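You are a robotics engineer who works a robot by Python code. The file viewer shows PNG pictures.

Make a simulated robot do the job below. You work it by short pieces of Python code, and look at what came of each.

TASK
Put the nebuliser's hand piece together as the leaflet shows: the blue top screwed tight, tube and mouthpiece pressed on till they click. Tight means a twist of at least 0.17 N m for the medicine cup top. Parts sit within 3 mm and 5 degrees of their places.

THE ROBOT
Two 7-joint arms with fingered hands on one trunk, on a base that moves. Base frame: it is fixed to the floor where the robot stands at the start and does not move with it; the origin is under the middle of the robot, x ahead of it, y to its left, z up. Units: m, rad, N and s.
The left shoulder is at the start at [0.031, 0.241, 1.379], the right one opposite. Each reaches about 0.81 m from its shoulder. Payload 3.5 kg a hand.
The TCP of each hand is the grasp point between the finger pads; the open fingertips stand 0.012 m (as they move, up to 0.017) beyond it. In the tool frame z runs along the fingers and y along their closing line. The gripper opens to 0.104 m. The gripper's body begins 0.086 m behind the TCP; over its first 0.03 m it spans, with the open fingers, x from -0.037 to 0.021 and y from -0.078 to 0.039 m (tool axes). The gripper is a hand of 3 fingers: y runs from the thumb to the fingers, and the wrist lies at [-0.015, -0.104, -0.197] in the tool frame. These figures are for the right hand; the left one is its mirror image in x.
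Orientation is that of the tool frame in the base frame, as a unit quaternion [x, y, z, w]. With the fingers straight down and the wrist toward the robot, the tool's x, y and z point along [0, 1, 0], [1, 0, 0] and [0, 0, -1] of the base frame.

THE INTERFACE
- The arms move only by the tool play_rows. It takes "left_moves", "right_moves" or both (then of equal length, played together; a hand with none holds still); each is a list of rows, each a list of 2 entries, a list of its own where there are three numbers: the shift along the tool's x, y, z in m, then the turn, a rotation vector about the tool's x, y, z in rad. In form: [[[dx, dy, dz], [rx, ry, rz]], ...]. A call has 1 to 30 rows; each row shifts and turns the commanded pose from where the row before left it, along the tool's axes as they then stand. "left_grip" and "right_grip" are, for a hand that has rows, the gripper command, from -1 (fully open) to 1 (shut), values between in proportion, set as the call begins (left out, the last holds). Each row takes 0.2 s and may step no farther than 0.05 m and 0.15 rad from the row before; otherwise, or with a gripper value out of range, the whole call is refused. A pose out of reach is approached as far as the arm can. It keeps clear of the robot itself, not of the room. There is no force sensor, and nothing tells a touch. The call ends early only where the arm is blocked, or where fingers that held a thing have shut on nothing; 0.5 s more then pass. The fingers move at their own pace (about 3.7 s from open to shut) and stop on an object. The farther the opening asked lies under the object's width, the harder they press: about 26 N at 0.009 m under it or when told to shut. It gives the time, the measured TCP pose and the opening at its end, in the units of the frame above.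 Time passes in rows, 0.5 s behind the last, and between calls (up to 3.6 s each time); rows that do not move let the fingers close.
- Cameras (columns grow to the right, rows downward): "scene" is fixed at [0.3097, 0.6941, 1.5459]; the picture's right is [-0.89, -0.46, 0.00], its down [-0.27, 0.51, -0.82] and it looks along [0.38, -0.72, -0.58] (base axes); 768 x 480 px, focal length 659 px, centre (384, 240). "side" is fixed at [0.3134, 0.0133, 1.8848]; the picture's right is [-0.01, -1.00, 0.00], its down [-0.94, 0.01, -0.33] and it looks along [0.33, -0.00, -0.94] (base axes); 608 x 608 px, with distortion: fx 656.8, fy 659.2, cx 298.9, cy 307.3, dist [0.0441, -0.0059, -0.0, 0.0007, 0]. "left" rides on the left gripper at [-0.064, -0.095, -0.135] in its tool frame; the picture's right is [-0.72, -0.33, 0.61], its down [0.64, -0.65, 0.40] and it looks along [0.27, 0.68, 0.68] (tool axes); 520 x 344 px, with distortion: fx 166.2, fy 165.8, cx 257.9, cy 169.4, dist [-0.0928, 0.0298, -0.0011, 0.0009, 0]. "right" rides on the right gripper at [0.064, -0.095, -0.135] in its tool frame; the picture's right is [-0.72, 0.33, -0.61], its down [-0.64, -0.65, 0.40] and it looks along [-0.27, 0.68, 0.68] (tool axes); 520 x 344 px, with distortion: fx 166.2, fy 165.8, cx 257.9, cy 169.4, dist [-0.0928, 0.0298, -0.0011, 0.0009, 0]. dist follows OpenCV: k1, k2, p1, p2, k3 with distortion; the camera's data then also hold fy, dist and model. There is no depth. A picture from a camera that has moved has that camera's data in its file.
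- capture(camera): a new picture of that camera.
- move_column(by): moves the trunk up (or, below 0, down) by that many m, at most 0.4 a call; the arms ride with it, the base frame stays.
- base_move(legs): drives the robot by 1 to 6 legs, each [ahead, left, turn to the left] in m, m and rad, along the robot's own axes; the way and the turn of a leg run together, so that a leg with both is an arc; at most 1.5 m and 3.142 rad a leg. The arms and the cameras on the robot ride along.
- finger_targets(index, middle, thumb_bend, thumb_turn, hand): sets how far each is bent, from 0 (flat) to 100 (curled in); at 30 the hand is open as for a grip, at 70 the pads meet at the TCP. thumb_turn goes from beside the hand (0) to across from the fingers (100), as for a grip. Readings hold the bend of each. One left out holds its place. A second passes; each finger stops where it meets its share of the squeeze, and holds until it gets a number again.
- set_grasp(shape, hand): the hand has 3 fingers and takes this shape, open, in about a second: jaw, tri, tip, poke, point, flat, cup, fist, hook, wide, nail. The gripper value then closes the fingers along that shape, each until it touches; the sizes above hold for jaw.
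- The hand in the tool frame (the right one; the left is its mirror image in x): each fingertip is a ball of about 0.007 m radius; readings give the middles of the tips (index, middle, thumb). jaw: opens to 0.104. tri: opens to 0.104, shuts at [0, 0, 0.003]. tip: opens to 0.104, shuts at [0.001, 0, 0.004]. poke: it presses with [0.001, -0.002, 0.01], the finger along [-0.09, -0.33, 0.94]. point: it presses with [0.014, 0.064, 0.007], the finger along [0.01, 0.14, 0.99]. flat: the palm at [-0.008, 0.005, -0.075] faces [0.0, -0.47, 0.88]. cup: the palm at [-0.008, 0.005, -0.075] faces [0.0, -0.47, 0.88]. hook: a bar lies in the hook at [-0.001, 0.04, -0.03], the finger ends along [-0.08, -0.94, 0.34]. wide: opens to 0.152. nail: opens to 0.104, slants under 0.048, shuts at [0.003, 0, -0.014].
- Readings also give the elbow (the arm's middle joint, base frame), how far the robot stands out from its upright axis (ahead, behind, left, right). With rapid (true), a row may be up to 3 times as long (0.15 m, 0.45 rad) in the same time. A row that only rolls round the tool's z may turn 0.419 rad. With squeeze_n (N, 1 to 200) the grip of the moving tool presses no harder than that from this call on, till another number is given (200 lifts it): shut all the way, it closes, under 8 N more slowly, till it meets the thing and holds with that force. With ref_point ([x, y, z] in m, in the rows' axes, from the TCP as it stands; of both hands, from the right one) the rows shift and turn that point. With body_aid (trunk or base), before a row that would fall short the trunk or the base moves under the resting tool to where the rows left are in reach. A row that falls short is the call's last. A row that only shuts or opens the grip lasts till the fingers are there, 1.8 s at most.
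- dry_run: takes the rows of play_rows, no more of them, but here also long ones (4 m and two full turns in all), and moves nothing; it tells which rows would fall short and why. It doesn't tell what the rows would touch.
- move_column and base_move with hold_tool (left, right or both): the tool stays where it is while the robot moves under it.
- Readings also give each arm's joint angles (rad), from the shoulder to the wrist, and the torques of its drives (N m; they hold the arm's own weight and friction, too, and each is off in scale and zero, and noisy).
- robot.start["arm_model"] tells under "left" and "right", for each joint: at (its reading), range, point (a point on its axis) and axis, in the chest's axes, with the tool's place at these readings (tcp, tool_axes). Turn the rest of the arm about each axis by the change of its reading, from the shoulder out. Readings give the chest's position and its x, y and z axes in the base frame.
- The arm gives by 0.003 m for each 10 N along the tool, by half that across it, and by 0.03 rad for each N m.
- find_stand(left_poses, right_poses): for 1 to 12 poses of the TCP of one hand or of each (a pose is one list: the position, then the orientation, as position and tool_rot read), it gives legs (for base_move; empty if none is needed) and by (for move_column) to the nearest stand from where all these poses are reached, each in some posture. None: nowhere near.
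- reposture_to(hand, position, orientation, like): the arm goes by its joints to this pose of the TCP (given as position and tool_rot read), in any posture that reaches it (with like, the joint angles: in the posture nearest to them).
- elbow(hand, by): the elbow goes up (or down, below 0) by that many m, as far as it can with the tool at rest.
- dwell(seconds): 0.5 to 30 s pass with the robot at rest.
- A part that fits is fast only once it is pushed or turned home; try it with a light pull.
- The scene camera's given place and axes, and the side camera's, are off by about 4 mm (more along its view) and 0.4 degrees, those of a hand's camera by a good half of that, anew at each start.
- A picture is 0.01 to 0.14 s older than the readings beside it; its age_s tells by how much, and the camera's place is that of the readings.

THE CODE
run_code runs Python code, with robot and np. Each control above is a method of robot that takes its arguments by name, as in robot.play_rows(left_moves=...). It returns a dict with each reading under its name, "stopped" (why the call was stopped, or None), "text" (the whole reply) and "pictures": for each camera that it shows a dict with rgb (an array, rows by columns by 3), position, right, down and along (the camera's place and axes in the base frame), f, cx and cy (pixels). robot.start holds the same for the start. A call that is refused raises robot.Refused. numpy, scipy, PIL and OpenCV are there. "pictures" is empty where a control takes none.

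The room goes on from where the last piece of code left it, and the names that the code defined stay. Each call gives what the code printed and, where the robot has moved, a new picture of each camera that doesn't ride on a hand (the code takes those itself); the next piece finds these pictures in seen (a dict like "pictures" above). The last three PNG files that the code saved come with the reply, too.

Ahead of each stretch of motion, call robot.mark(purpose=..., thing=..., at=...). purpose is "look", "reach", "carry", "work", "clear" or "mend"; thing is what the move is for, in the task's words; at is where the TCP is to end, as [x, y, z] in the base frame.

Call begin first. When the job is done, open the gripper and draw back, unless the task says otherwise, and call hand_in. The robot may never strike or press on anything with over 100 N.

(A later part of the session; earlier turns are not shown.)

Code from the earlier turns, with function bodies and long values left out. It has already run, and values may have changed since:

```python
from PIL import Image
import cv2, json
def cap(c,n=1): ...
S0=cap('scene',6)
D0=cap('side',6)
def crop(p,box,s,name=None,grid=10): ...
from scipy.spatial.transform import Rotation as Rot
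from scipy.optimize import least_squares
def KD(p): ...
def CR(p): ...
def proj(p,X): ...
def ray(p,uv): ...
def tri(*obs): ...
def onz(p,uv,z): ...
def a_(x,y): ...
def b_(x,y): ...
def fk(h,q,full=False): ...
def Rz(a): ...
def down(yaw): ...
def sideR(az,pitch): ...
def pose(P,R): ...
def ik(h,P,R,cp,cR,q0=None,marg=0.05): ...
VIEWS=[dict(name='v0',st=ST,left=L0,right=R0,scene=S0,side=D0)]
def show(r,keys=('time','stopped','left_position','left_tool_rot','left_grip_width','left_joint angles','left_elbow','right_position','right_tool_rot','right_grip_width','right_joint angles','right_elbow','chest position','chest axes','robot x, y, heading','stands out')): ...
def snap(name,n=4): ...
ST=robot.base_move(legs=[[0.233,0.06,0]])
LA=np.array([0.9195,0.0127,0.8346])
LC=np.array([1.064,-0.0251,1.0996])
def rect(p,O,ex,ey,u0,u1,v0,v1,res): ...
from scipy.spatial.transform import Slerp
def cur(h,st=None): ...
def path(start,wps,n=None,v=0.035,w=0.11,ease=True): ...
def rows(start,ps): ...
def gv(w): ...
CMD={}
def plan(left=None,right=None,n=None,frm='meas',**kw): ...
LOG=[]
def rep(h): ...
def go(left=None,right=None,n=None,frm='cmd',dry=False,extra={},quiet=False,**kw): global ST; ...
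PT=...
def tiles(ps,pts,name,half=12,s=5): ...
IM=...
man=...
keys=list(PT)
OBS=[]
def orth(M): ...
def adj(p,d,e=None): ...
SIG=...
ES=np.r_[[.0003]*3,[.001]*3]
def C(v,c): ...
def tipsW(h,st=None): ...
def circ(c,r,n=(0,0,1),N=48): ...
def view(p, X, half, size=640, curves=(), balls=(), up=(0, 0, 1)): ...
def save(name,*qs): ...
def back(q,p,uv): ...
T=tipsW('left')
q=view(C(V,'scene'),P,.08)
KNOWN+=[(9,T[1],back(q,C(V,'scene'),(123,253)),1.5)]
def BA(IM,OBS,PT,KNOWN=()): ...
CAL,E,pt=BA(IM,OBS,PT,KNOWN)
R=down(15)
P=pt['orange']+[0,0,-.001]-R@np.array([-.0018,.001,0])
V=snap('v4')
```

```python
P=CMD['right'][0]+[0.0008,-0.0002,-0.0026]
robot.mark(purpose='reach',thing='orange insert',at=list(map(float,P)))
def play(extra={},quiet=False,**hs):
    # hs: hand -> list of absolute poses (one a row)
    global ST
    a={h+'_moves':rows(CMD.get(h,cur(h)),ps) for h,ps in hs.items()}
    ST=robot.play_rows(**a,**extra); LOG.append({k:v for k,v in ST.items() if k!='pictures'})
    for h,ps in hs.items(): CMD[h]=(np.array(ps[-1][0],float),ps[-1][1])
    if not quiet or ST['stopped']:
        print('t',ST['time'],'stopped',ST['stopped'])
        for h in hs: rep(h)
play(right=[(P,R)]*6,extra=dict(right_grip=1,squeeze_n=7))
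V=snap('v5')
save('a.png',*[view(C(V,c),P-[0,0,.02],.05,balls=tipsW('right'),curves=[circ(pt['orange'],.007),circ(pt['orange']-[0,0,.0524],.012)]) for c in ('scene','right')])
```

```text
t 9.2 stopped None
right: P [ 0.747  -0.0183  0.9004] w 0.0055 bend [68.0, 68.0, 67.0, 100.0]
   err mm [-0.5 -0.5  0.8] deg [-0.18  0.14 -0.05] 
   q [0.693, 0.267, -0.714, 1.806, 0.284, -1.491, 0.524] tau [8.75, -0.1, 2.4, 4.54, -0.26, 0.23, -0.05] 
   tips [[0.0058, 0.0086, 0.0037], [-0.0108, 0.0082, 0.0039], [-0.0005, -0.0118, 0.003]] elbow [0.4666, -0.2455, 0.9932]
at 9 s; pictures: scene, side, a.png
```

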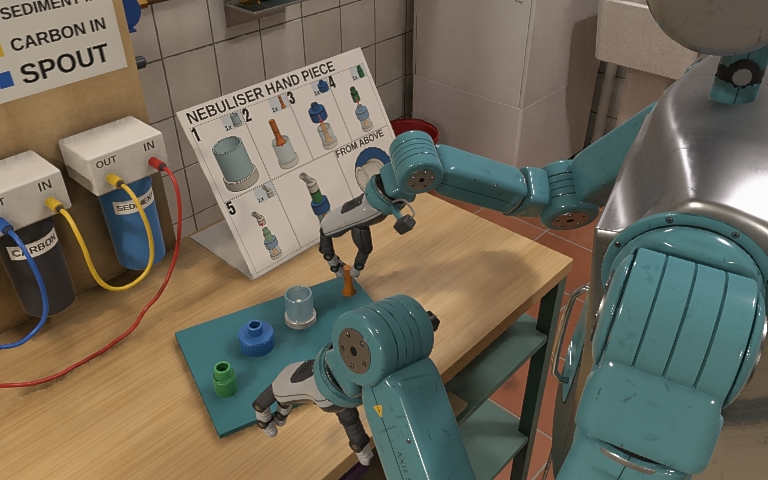

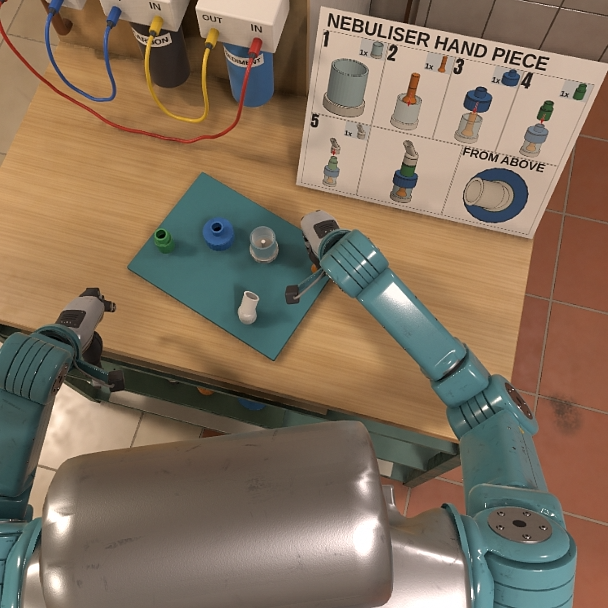

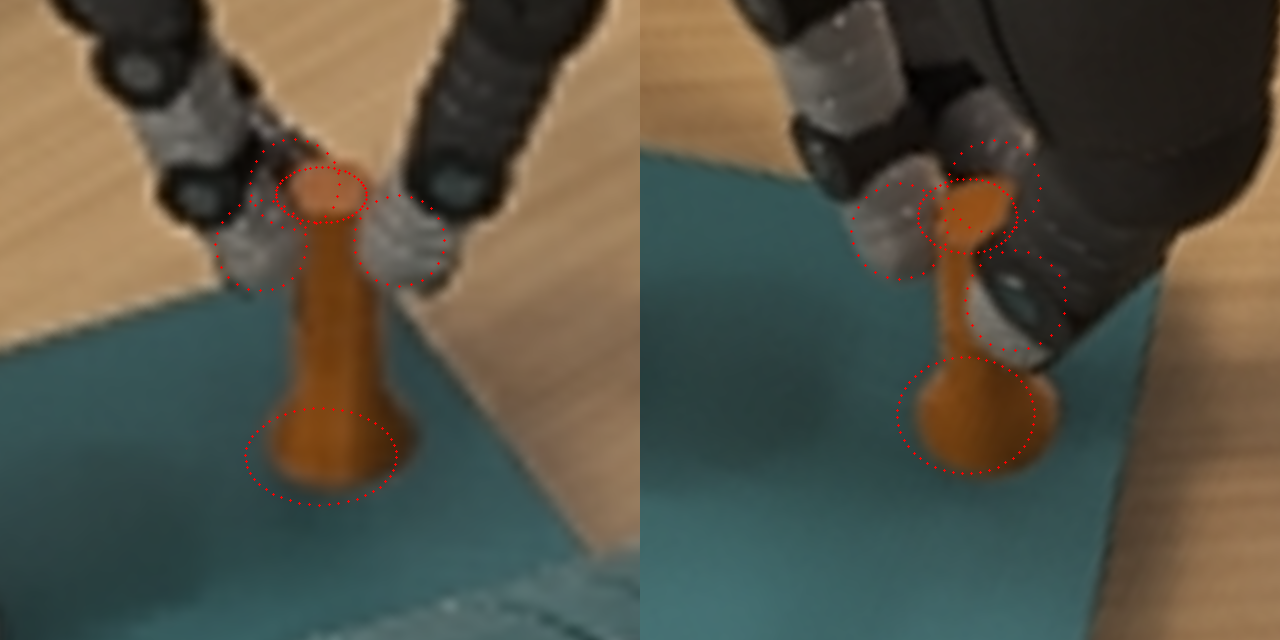

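```python
qs=[view(C(V,c),P-[0,0,.02],.05) for c in ('scene','right')]
top0=pt['orange'];bot0=top0-[0,0,.0524]
top=tri((qs[0],proj(qs[0],top0)[0]+[6,-4]),(qs[1],proj(qs[1],top0)[0]+[5,-2]));bot=tri((qs[0],proj(qs[0],bot0)[0]+[22,-16]),(qs[1],proj(qs[1],bot0)[0]+[20,4]))
print(top,bot)
top,bot=top[0],bot[0]
Pm,Rm=cur('right')
def intool(h,X): 
    Pm,Rm=cur(h); return Rm.T@(X-Pm)
ot,ob=intool('right',top),intool('right',bot);print(ot,ob)
def align(a,b):
    a=a/np.linalg.norm(a);b=np.array(b,float)/np.linalg.norm(b);c=np.cross(a,b);s=np.linalg.norm(c)
    return Rot.from_rotvec(c/s*np.arctan2(s,a@b)).as_matrix() if s>1e-9 else np.eye(3)
R1=down(15);R1=align(R1@(ot-ob),[0,0,1])@R1
tb=pt['rim']+[0,0,.008]
P1=tb-R1@ob; print(P1,np.degrees(Rot.from_matrix(R1@down(15).T).as_rotvec()))
w=[(P+[0,0,.025],R),(P+[0.006,0.018,.062],R1),(P1+[-.006,-.018,.006],R1),(P1,R1)]
go(right=w,dry=True,v=.025)
```

```text
(array([ 0.7474, -0.0195,  0.904 ]), [array([-0.38, -0.55]), array([0.09, 0.73])]) (array([ 0.7452, -0.0215,  0.8532]), [array([1.9, 1.6]), array([-0.76, -2.16])])
[-0.0013  0.0001 -0.0036] [-0.0025 -0.0024  0.0472]
[0.7797 0.0721 0.9589] [ 2.0514 -2.3644  0.    ]
8 rows; every row is in reach
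right fingertips at the last pose, as now bent (base frame): [[0.787, 0.08, 0.956], [0.791, 0.063, 0.956], [0.768, 0.069, 0.956]]
at 9 s; pictures: scene, side
```

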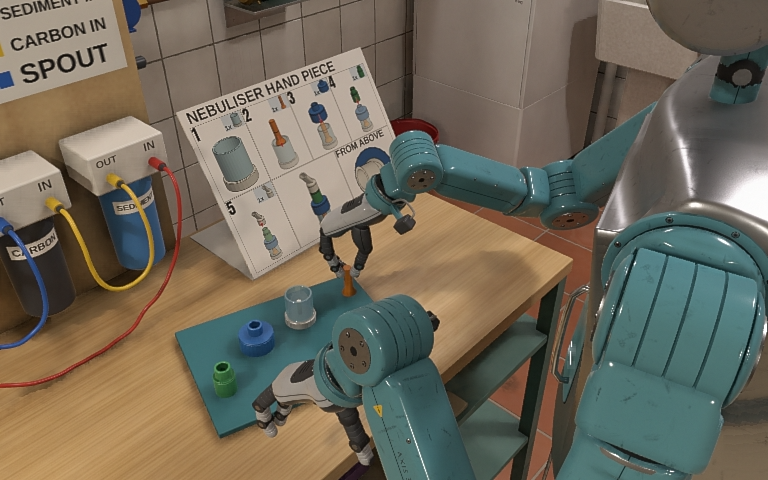

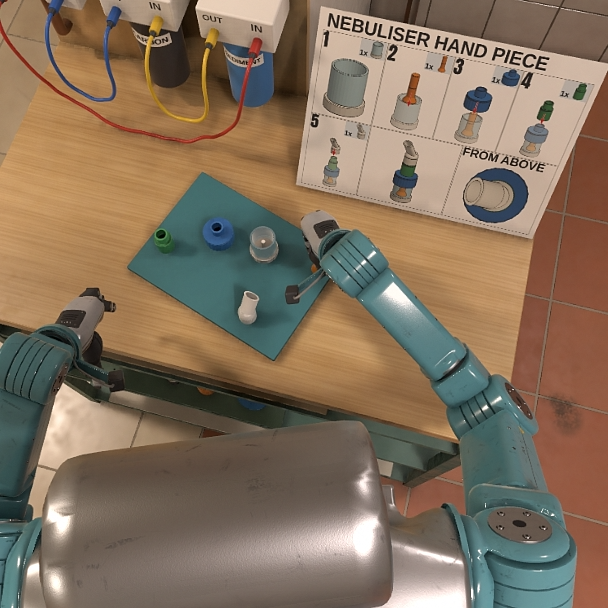

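```python
R1=down(35);R1=align(R1@(ot-ob),[0,0,1])@R1
P1=tb-R1@ob
def sl(Ra,Rb,t): return Slerp([0,1],Rot.from_matrix([Ra,Rb]))(t).as_matrix()
w=[(P+[0,0,.025],R),(P+[0.006,0.018,.060],sl(R,R1,.35)),(P1+[-.006,-.018,.006],sl(R,R1,.85)),(P1,R1)]
robot.mark(purpose='carry',thing='orange insert',at=list(map(float,P1)))
go(right=w,n=9)
V=snap('v6')
Pm,Rm=cur('right')
cvs=[circ(Pm+Rm@ot,.007),circ(Pm+Rm@ob,.0115),circ(pt['rim'],.021),circ(pt['pin'],.0035,N=16)]
save('a.png',*[view(C(V,c),pt['rim']+[0,0,.01],.06,curves=cvs) for c in ('scene','right')])
save('b.png',*[view(C(V,c),pt['rim']+[0,0,.01],.06,curves=cvs) for c in ('side','left')])
```

```text
t 11.5 stopped None
right: P [0.7795 0.0715 0.9598] w 0.0056 bend [69.0, 68.0, 67.0, 100.0]
   err mm [ 0.3 -0.4  0.9] deg [-0.3   0.   -0.29] 
   q [0.955, 0.136, -0.798, 1.574, 0.55, -1.381, 0.298] tau [10.75, -0.89, 2.91, 4.55, -0.19, 0.46, -0.03] 
   tips [[0.0058, 0.0086, 0.0037], [-0.0108, 0.0082, 0.0039], [-0.0005, -0.0118, 0.003]] elbow [0.5275, -0.2029, 1.0397]
at 11 s; pictures: scene, side, a.png, b.png
```

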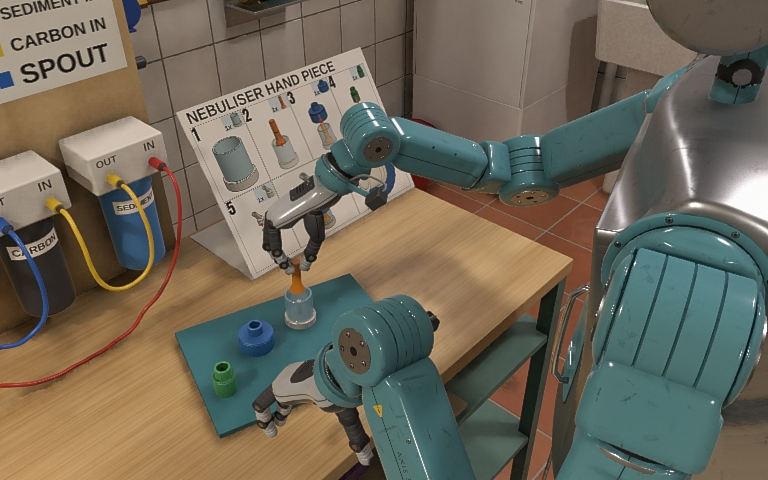

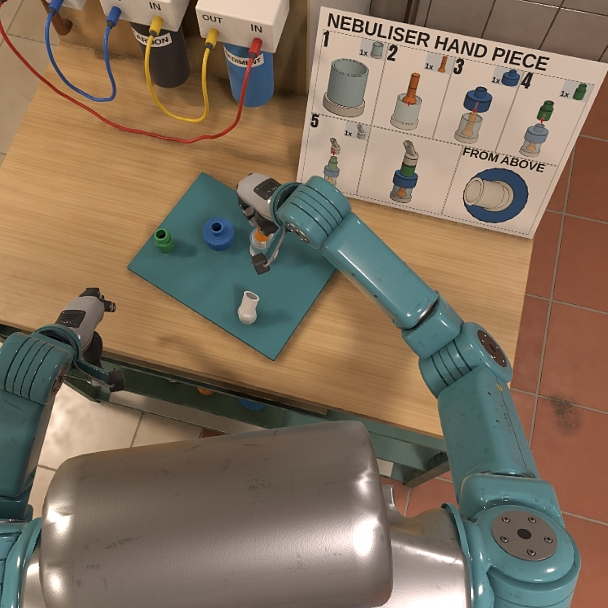

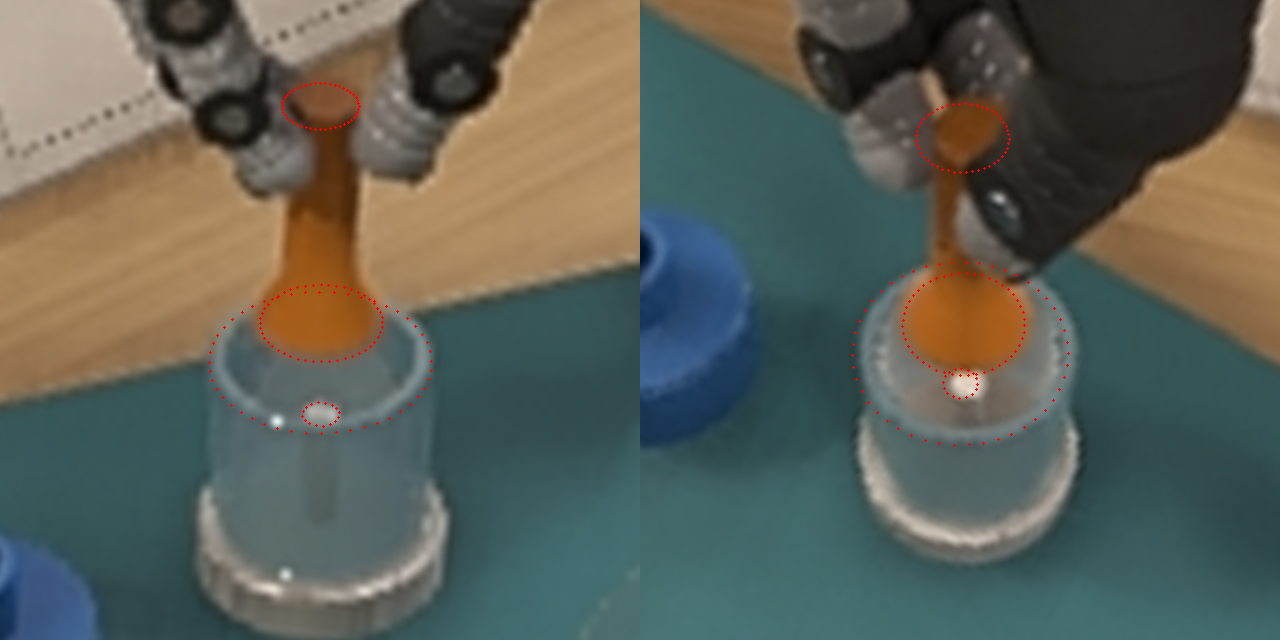

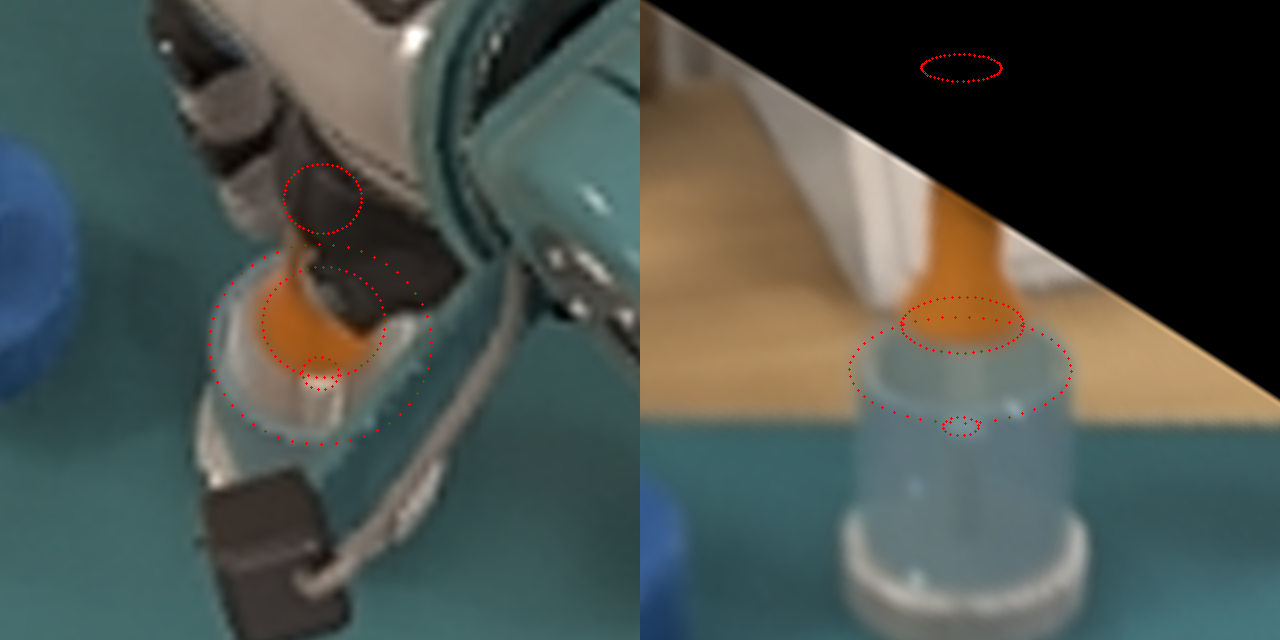

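```python
P2=P1+[-0.0001,-0.0005,-0.030]
robot.mark(purpose='carry',thing='orange insert',at=list(map(float,P2)))
go(right=[(P2,R1)],n=6)
V=snap('v7')
Pm,Rm=cur('right')
cvs=[circ(Pm+Rm@ot,.007,N=20),circ(Pm+Rm@ob,.0115,N=24),circ(pt['rim'],.0205,N=24)]
save('a.png',*[view(C(V,c),pt['rim']+[0,0,-.005],.06,size=520,curves=cvs) for c in ('scene','right','left')])
```

```text
t 13.1 stopped None
right: P [0.7789 0.0703 0.9299] w 0.0064 bend [69.0, 69.0, 67.0, 100.0]
   err mm [-0.2 -1.1  1. ] deg [-0.1  -0.12  0.23] 
   q [0.906, 0.143, -0.815, 1.543, 0.529, -1.304, 0.274] tau [11.03, -1.12, 2.7, 4.75, -0.13, 0.36, -0.03] 
   tips [[0.0056, 0.0076, 0.0042], [-0.0108, 0.0082, 0.0039], [-0.0005, -0.0118, 0.003]] elbow [0.5157, -0.2032, 1.0291]
at 13 s; pictures: scene, side, a.png
```

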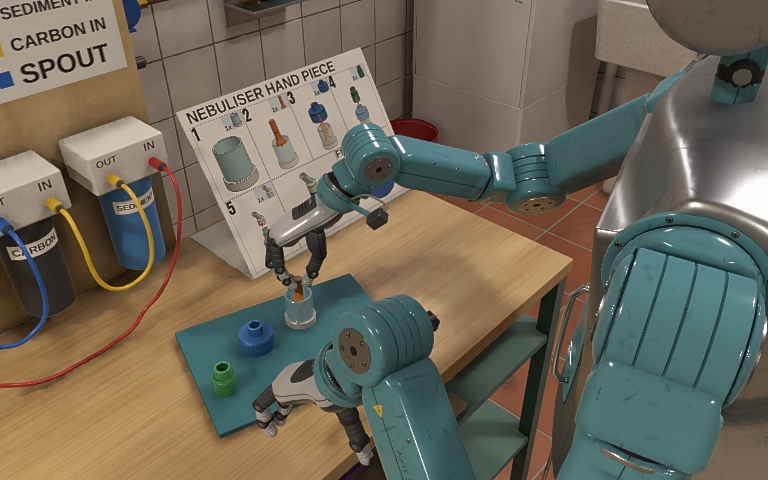

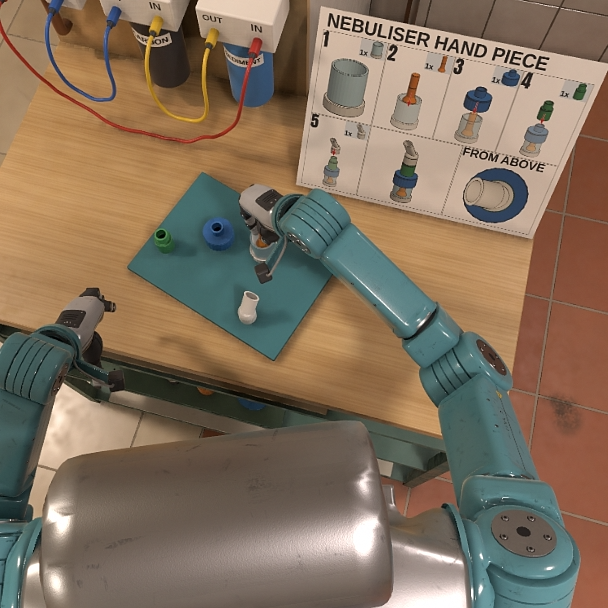

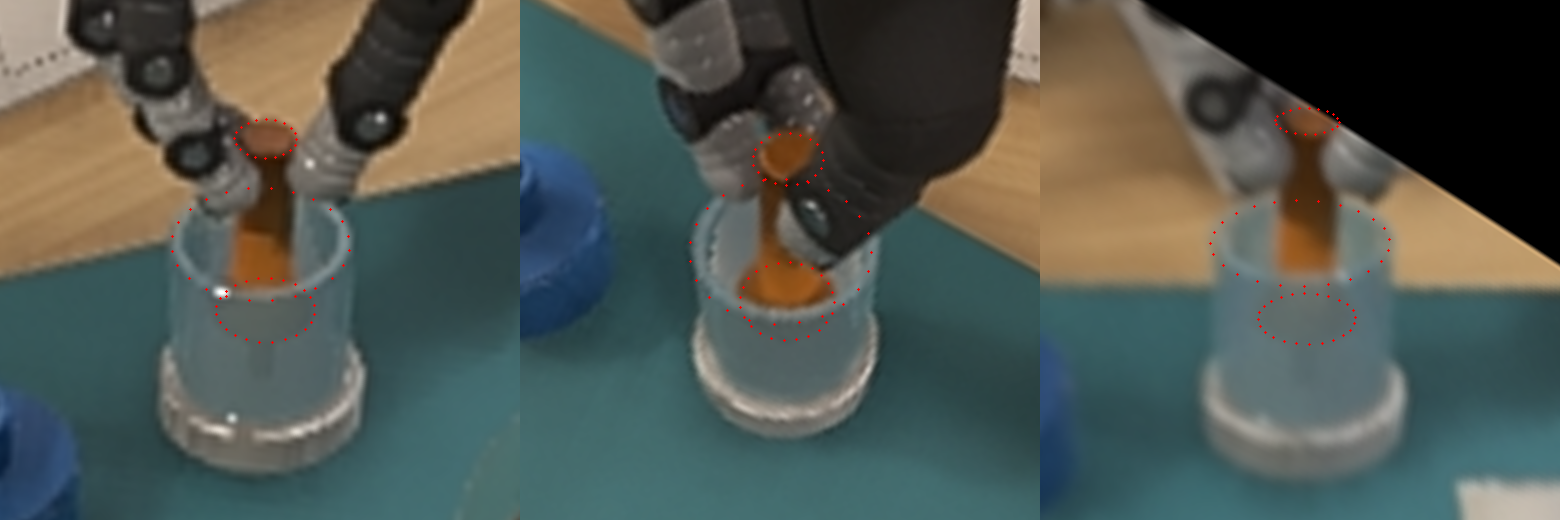

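```python
P3=P2+[0.0007,0.0006,-0.0145]
robot.mark(purpose='carry',thing='orange insert',at=list(map(float,P3)))
go(right=[(P3,R1)],n=4)
V=snap('v8')
Pm,Rm=cur('right')
print(Pm+Rm@ot)
cvs=[circ(Pm+Rm@ot,.007,N=20),circ(Pm+Rm@ob,.0115,N=24),circ(pt['rim'],.0205,N=24)]
save('a.png',*[view(C(V,c),pt['rim']+[0,0,-.005],.06,size=520,curves=cvs) for c in ('scene','right','left')])
```

```text
t 14.3 stopped None
right: P [0.7806 0.0712 0.9145] w 0.0065 bend [69.0, 69.0, 67.0, 100.0]
   err mm [ 0.8 -0.8  0.1] deg [-0.1  -0.12  0.17] 
   q [0.888, 0.143, -0.822, 1.515, 0.518, -1.265, 0.264] tau [10.33, -2.17, 2.6, 4.43, -0.21, 0.47, -0.04] 
   tips [[0.0056, 0.0076, 0.0042], [-0.0108, 0.0082, 0.0039], [-0.0005, -0.0118, 0.003]] elbow [0.513, -0.2054, 1.0249]
[0.7813 0.07   0.9181]
at 14 s; pictures: scene, side, a.png
```

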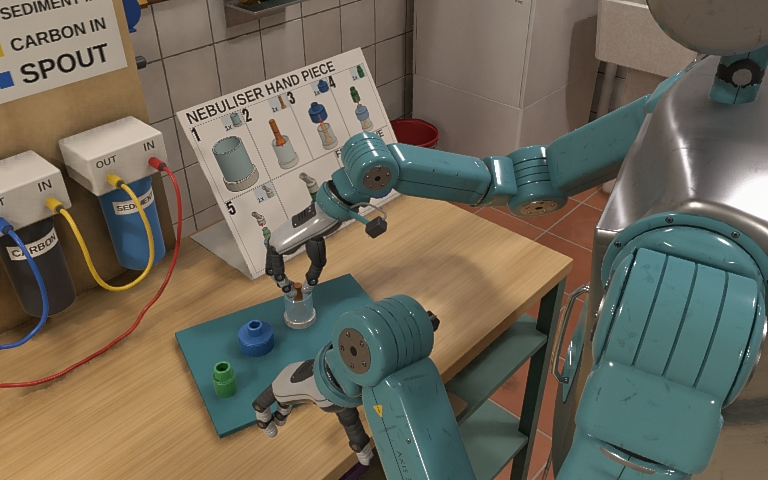

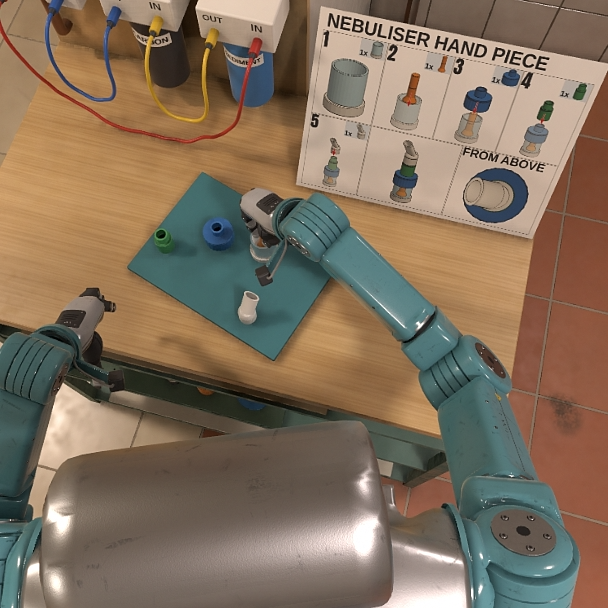

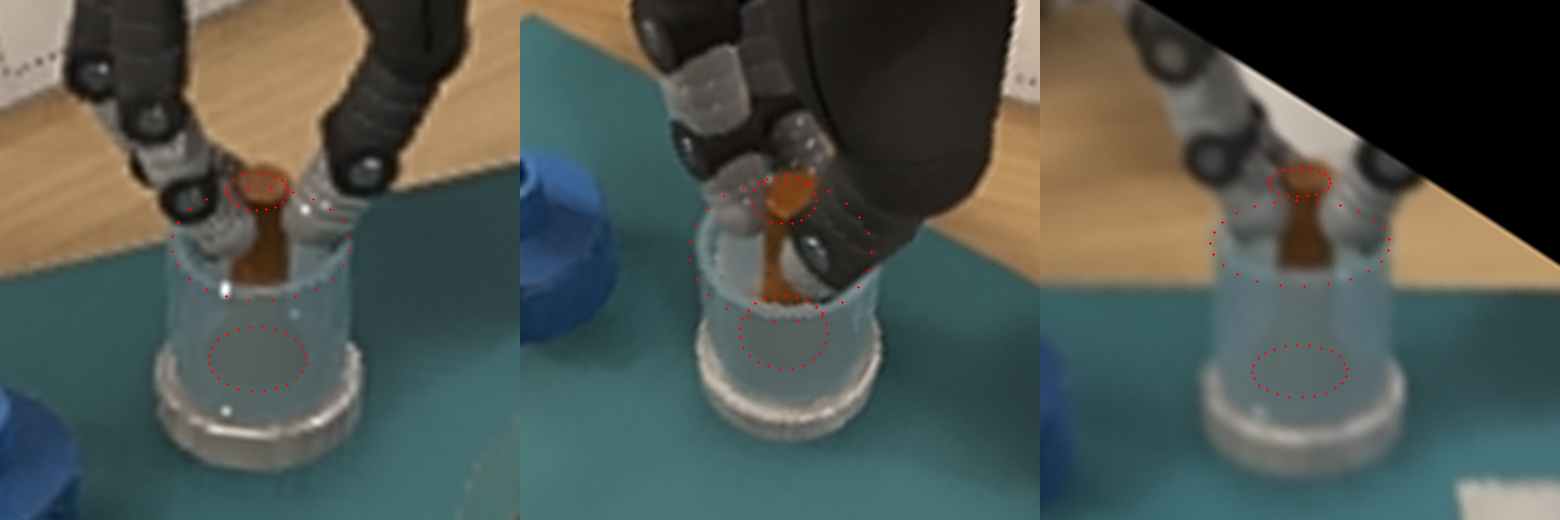

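```python
robot.mark(purpose='clear',thing='orange insert',at=list(map(float,P3+[0,0,.03])))
play(right=[(P3+[0,0,dz],R1) for dz in (.001,.003,.008,.018,.030)],extra=dict(right_grip=gv(0.02)))
V=snap('v9')
cvs=[circ(pt['rim']+[0,0,.011],.007,N=20),circ(pt['rim'],.0205,N=24)]
save('a.png',*[view(C(V,c),pt['rim']+[0,0,-.005],.05,size=520,curves=cvs) for c in ('scene','right','left')])
```

```text
t 16.6 stopped None
right: P [0.7793 0.0719 0.944 ] w 0.0201 bend [62.0, 62.0, 62.0, 100.0]
   err mm [-0.5 -0.1 -0.4] deg [-0.15 -0.22  0.07] 
   q [0.927, 0.14, -0.803, 1.56, 0.539, -1.34, 0.279] tau [11.34, -1.94, 2.69, 4.01, -0.11, 0.38, -0.08] 
   tips [[0.0068, 0.0172, 0.0036], [-0.0109, 0.0172, 0.0041], [0.0001, -0.0185, 0.0024]] elbow [0.5208, -0.2032, 1.037]
at 17 s; pictures: scene, side, a.png
```

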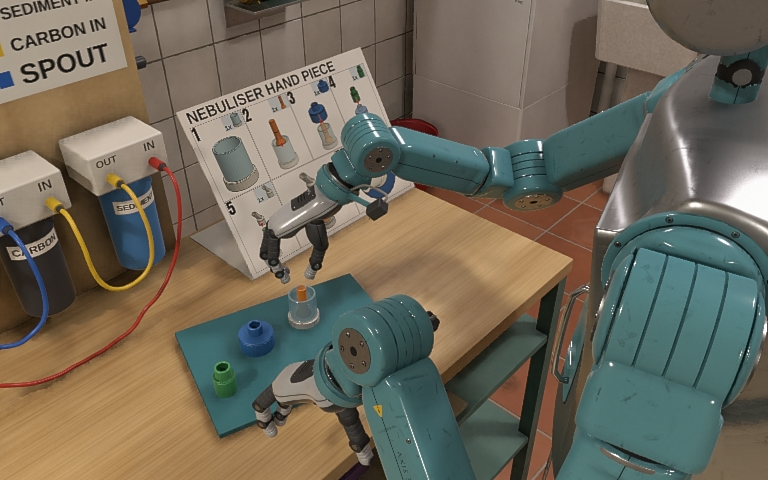

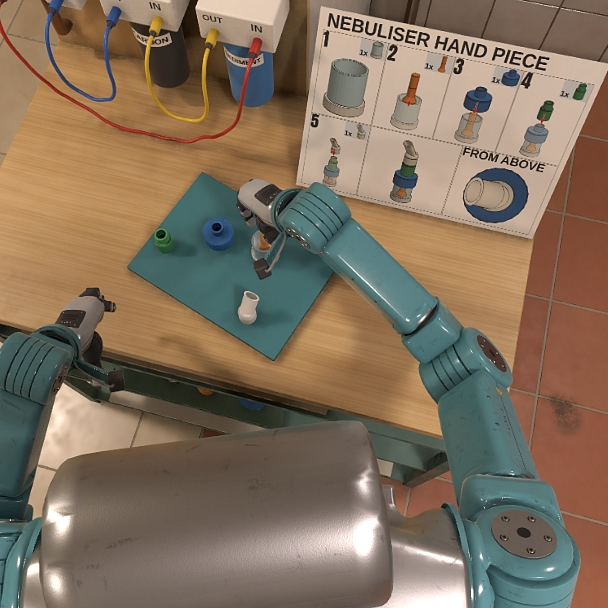

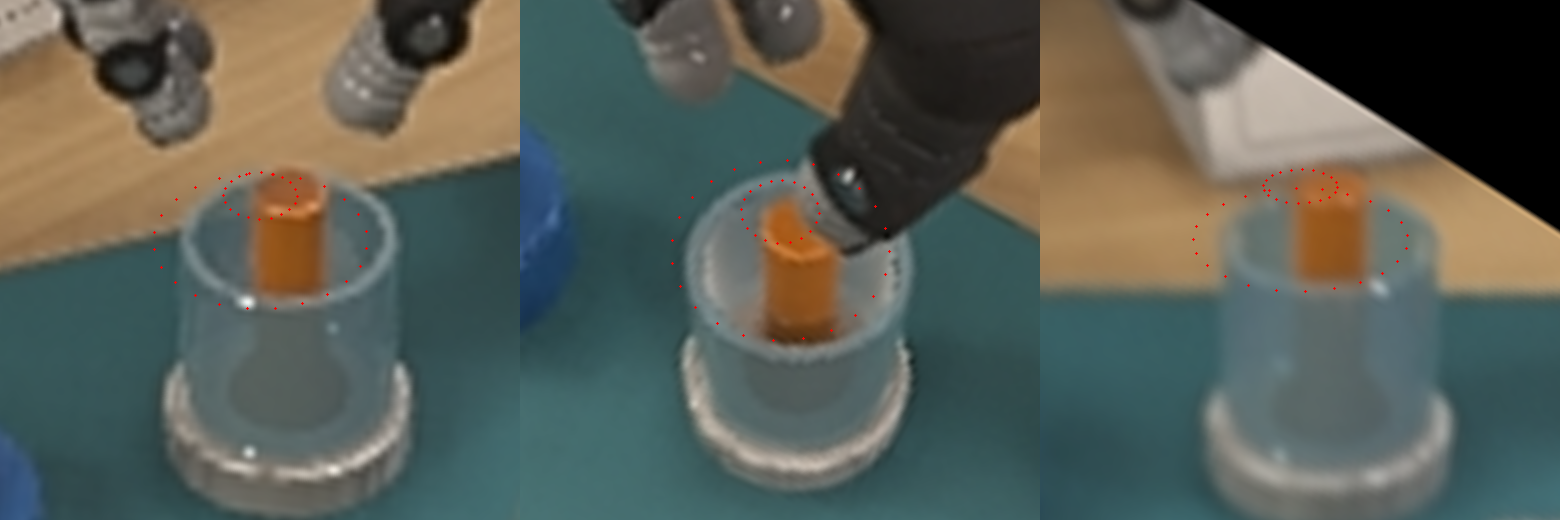

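```python
def handmodel(h,w):
    # capsules in the tool frame (right hand), for opening w
    a=w/2+.007; k=(a-.017)/(.059-.017)
    def L(p,q): return np.array(p)*(1-k)+np.array(q)*k
    cs=[]
    for x0,x1 in ((.006,.013),(-.011,-.012)):
        ch=[np.array([x0,a,.004]),np.r_[x0+.2*(x1-x0),L([.026,-.006],[.064,-.009])],np.r_[x0+.5*(x1-x0),L([.037,-.024],[.063,-.031])],np.array([x1,.034,-.058])]
        cs+=[(ch[i],ch[i+1],.008+.001*i) for i in range(3)]
    ch=[np.array([0,-a,.003]),np.r_[.001,L([-.026,-.011],[-.059,-.012])],np.r_[.002,L([-.031,-.040],[-.052,-.041])],np.r_[.003,L([-.026,-.065],[-.036,-.065])],np.array([.003,-.015,-.088])]
    cs+=[(ch[0],ch[1],.009),(ch[1],ch[2],.010),(ch[2],ch[3],.014),(ch[3],ch[4],.016)]
    cs+=[(np.array([x,.025,-.072]),np.array([x*.6-.005,-.03,-.115]),.016) for x in (.008,-.012)]
    if h=='left': cs=[(p*[-1,1,1],q*[-1,1,1],r) for p,q,r in cs]
    return cs
def overlay_hand(v,h,c,half=.14):
    Pm,Rm=cur(h,v['st']);p=C(v,c);cv=[]
    for a,b,r in handmodel(h,v['st'][h+'_grip_width']):
        for t in (0,1): X=Pm+Rm@(a*(1-t)+b*t);cv.append(circ(X,r,X-p['position'],20))
    sx=1 if h=='right' else -1
    wr=np.array([-.015*sx,-.104,-.197]);ax=np.array([0,.602,.798])
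    for s in (.05,.075): cv.append(circ(Pm+Rm@(wr+s*ax),.04,Rm@ax,60))
    X=Pm+Rm@wr;cv.append(circ(X,.05,X-p['position'],60))
    return view(p,Pm+Rm@np.array([0,-.04,-.11]),half,size=760,curves=cv)
save('a.png',overlay_hand(V,'right','scene'),overlay_hand(V,'right','side'))
save('b.png',overlay_hand(VIEWS[0],'left','scene'),overlay_hand(VIEWS[0],'right','side'))
```

```text
at 17 s; pictures: a.png, b.png
```

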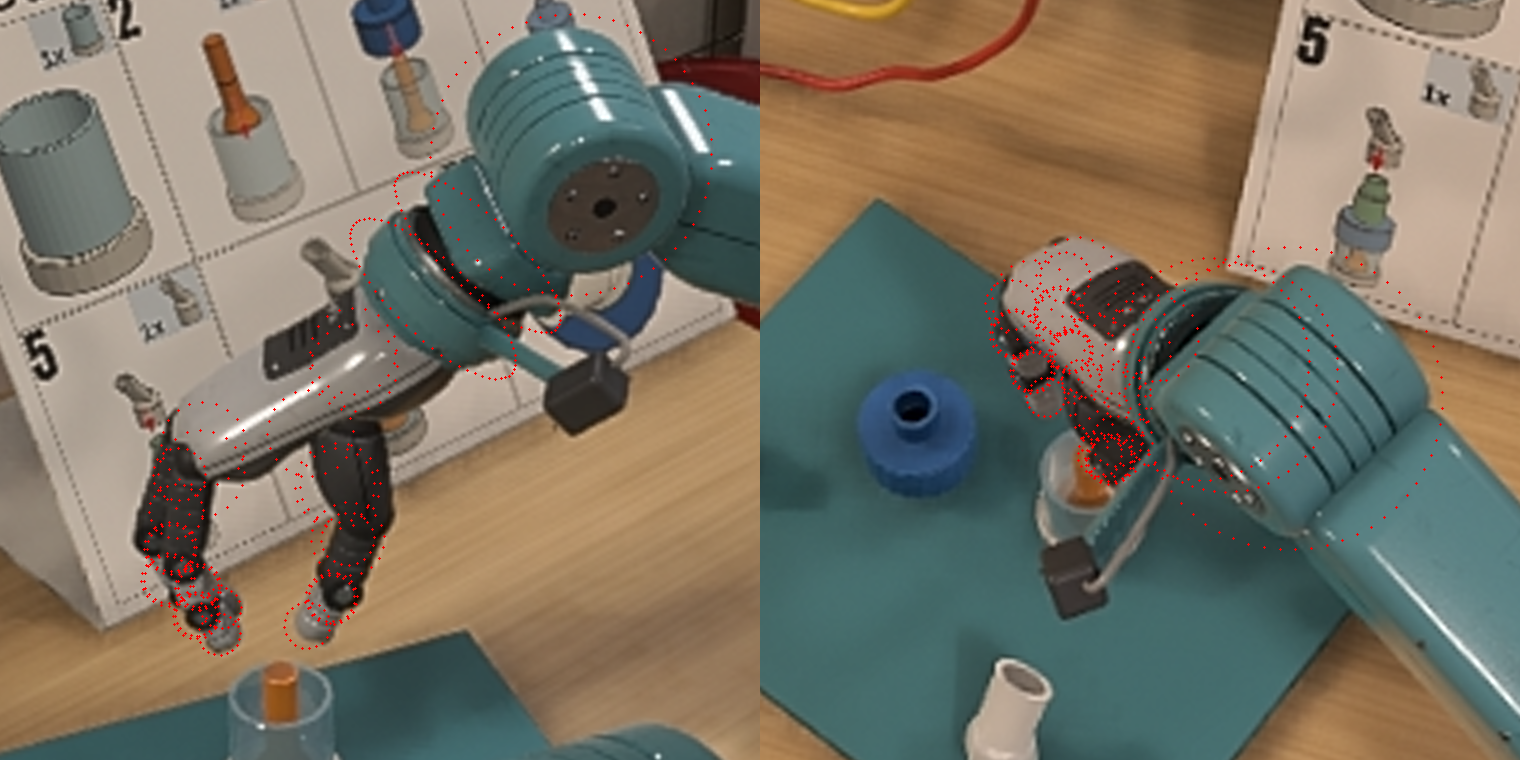

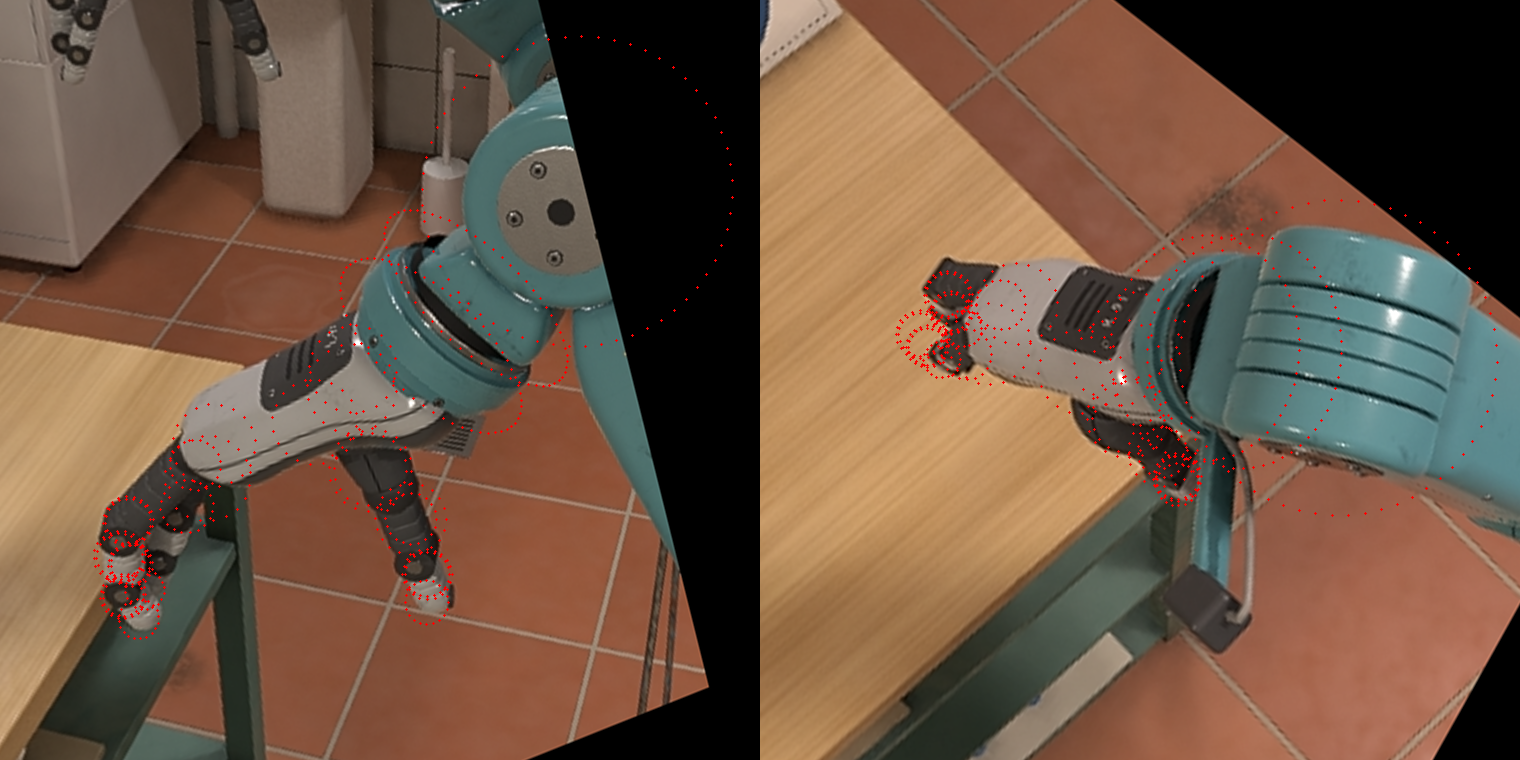

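```python
qs=[view(C(V,c),pt['rim']+[0,0,-.005],.05,size=520) for c in ('scene','right','left')]
print(tri((qs[0],(288,237)),(qs[1],(280,263)),(qs[2],(291,237))), tri((qs[0],(288,191)),(qs[1],(280,224)),(qs[2],(291,184))))
ZM=0.8508
cupxy=tri((qs[0],(288,237)),(qs[1],(280,263)),(qs[2],(291,237)))[0][:2]
def stack(base,prof,ax=(0,0,1),N=30): 
    ax=np.array(ax,float);ax/=np.linalg.norm(ax);return [circ(np.array(base)+ax*z,r,ax,N) for z,r in prof]
PROF=dict(blue=[(0,.0255),(.028,.0255),(.028,.0105),(.044,.0105)],green=[(0,.0148),(.031,.0148),(.0474,.0105)],cup=[(0,.024),(.011,.024),(.053,.0205)],mouth=[(0,.0148),(.022,.0148)])
BASE=dict(blue=np.r_[pt['blue'][:2],ZM],green=np.r_[pt['green'][:2],ZM],cup=np.r_[cupxy,ZM],mouth=np.array([.6625,.0965,ZM]))
out=[]
for k in ('blue','green','mouth'):
    out.append(np.hstack([view(C(v,c),BASE[k]+[0,0,.025],.04,size=380,curves=stack(BASE[k],PROF[k]))['rgb'] for v,c in ((VIEWS[0],'scene'),(VIEWS[0],'side'),(V if k!='mouth' else VIEWS[4],'right'),(V,'left'))]))
Image.fromarray(np.vstack(out)).save('a.png')
def fullhand(h,w):
    sx=1 if h=='right' else -1
    wr=np.array([-.015*sx,-.104,-.197]);ax=np.array([0,.602,.798]);cam=np.array([.064*sx,-.1,-.142])
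    return handmodel(h,w)+[(wr,wr,.047),(wr,wr+.065*ax,.033),(cam,cam,.02),(cam,wr+.06*ax,.008)]
def spheres(h,P,R,w):
    o=[]
    for a,b,r in fullhand(h,w):
        for t in np.linspace(0,1,max(1,int(np.linalg.norm(b-a)/.005)+1)): o.append(np.r_[P+R@(a*(1-t)+b*t),r])
    return np.array(o)
def d_hh(A,B): return (np.linalg.norm(A[:,None,:3]-B[None,:,:3],axis=2)-A[:,None,3]-B[None,:,3]).min()
def d_cyl(A,base,r,hh):
    dr=np.linalg.norm(A[:,:2]-base[:2],axis=1)-r;dz=np.maximum(A[:,2]-base[2]-hh,base[2]-A[:,2])
    return (np.where((dr<0)&(dz<0),np.maximum(dr,dz),np.hypot(np.maximum(dr,0),np.maximum(dz,0)))-A[:,3]).min()
RS=sideR(85,16);zh=RS[:,2]*[1,1,0];zh/=np.linalg.norm(zh)
PS=np.r_[cupxy,0.875]-zh*0.0015
wr_=[([.777,.03,.942],sl(R1,RS,.3)),(PS-zh*.05+[0,0,.025],sl(R1,RS,.85)),(PS-zh*.03+[0,0,.004],RS)]
wl_=[([.68,.25,.975],down(8)),(BASE['blue']+[-.002,0,.075],down(25))]
pr=path(CMD['right'],wr_,n=16);pl=path(cur('left'),wl_,n=16)
for i,(a,b) in enumerate(zip(pr,pl)):
    A=spheres('right',*a,min(.068,.02+i*.008));B=spheres('left',*b,max(.072,.104-i*.006))
    print(i,np.round([d_hh(A,B),d_cyl(A,BASE['cup'],.022,.055),d_cyl(A,BASE['mouth']+[.008,-.005,0],.024,.064),(A[:,2]-A[:,3]).min()-ZM,d_cyl(B,BASE['green'],.015,.048),d_cyl(B,BASE['blue'],.026,.044),d_cyl(B,BASE['cup'],.022,.064)],3))
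go(left=wl_,right=wr_,n=16,dry=True)
A=spheres('right',PS,RS,.041)
for y in range(50,-121,-10): print(y,round(d_hh(A,spheres('left',np.r_[cupxy,.917],down(y),.051)),4),round(d_hh(A,spheres('left',np.r_[cupxy,.917],down(y),.066)),4))
```

```text
(array([0.776 , 0.0666, 0.9041]), [array([ 1.37, -1.4 ]), array([ 0.3 , -0.11]), array([-1.79,  1.3 ])]) (array([0.7762, 0.0667, 0.9155]), [array([ 0.32, -2.  ]), array([0.82, 2.26]), array([-2.41,  0.38])])
0 [0.195 0.026 0.072 0.081 0.121 0.174 0.224]
1 [0.195 0.025 0.072 0.08  0.116 0.168 0.217]
2 [0.194 0.026 0.073 0.079 0.11  0.16  0.209]
3 [0.193 0.03  0.074 0.077 0.103 0.152 0.2  ]
4 [0.19  0.032 0.075 0.076 0.096 0.142 0.19 ]
5 [0.183 0.034 0.073 0.074 0.088 0.131 0.179]
6 [0.176 0.035 0.071 0.07  0.078 0.117 0.165]
7 [0.167 0.033 0.069 0.065 0.069 0.102 0.152]
8 [0.16  0.03  0.067 0.06  0.063 0.088 0.138]
9 [0.155 0.028 0.066 0.053 0.057 0.074 0.126]
10 [0.15  0.027 0.065 0.046 0.051 0.062 0.111]
11 [0.143 0.027 0.063 0.038 0.047 0.051 0.091]
12 [0.129 0.028 0.062 0.03  0.047 0.042 0.073]
13 [0.112 0.025 0.056 0.022 0.049 0.034 0.057]
14 [0.097 0.021 0.051 0.014 0.054 0.027 0.043]
15 [0.085 0.019 0.047 0.009 0.059 0.023 0.034]
16 rows; every row is in reach
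left fingertips at the last pose, as now bent (base frame): [[0.858, 0.166, 0.923], [0.852, 0.182, 0.922], [0.75, 0.122, 0.924]]
right fingertips at the last pose, as now bent (base frame): [[0.79, 0.039, 0.885], [0.79, 0.034, 0.868], [0.755, 0.039, 0.879]]
50 0.011 0.0065
40 0.0106 0.0065
30 0.0118 0.0081
20 0.0142 0.0115
10 0.0134 0.0142
0 0.0115 0.0112
-10 0.0102 0.0083
-20 0.0093 0.0058
-30 0.0085 0.004
-40 0.0086 0.0032
-50 0.0083 0.0039
-60 0.0075 0.0028
-70 0.0077 0.0029
-80 0.0091 0.0046
-90 0.0117 0.008
-100 0.0141 0.0102
-110 0.0123 0.0082
-120 0.0108 0.0065
at 17 s; pictures: scene, side, a.png
```

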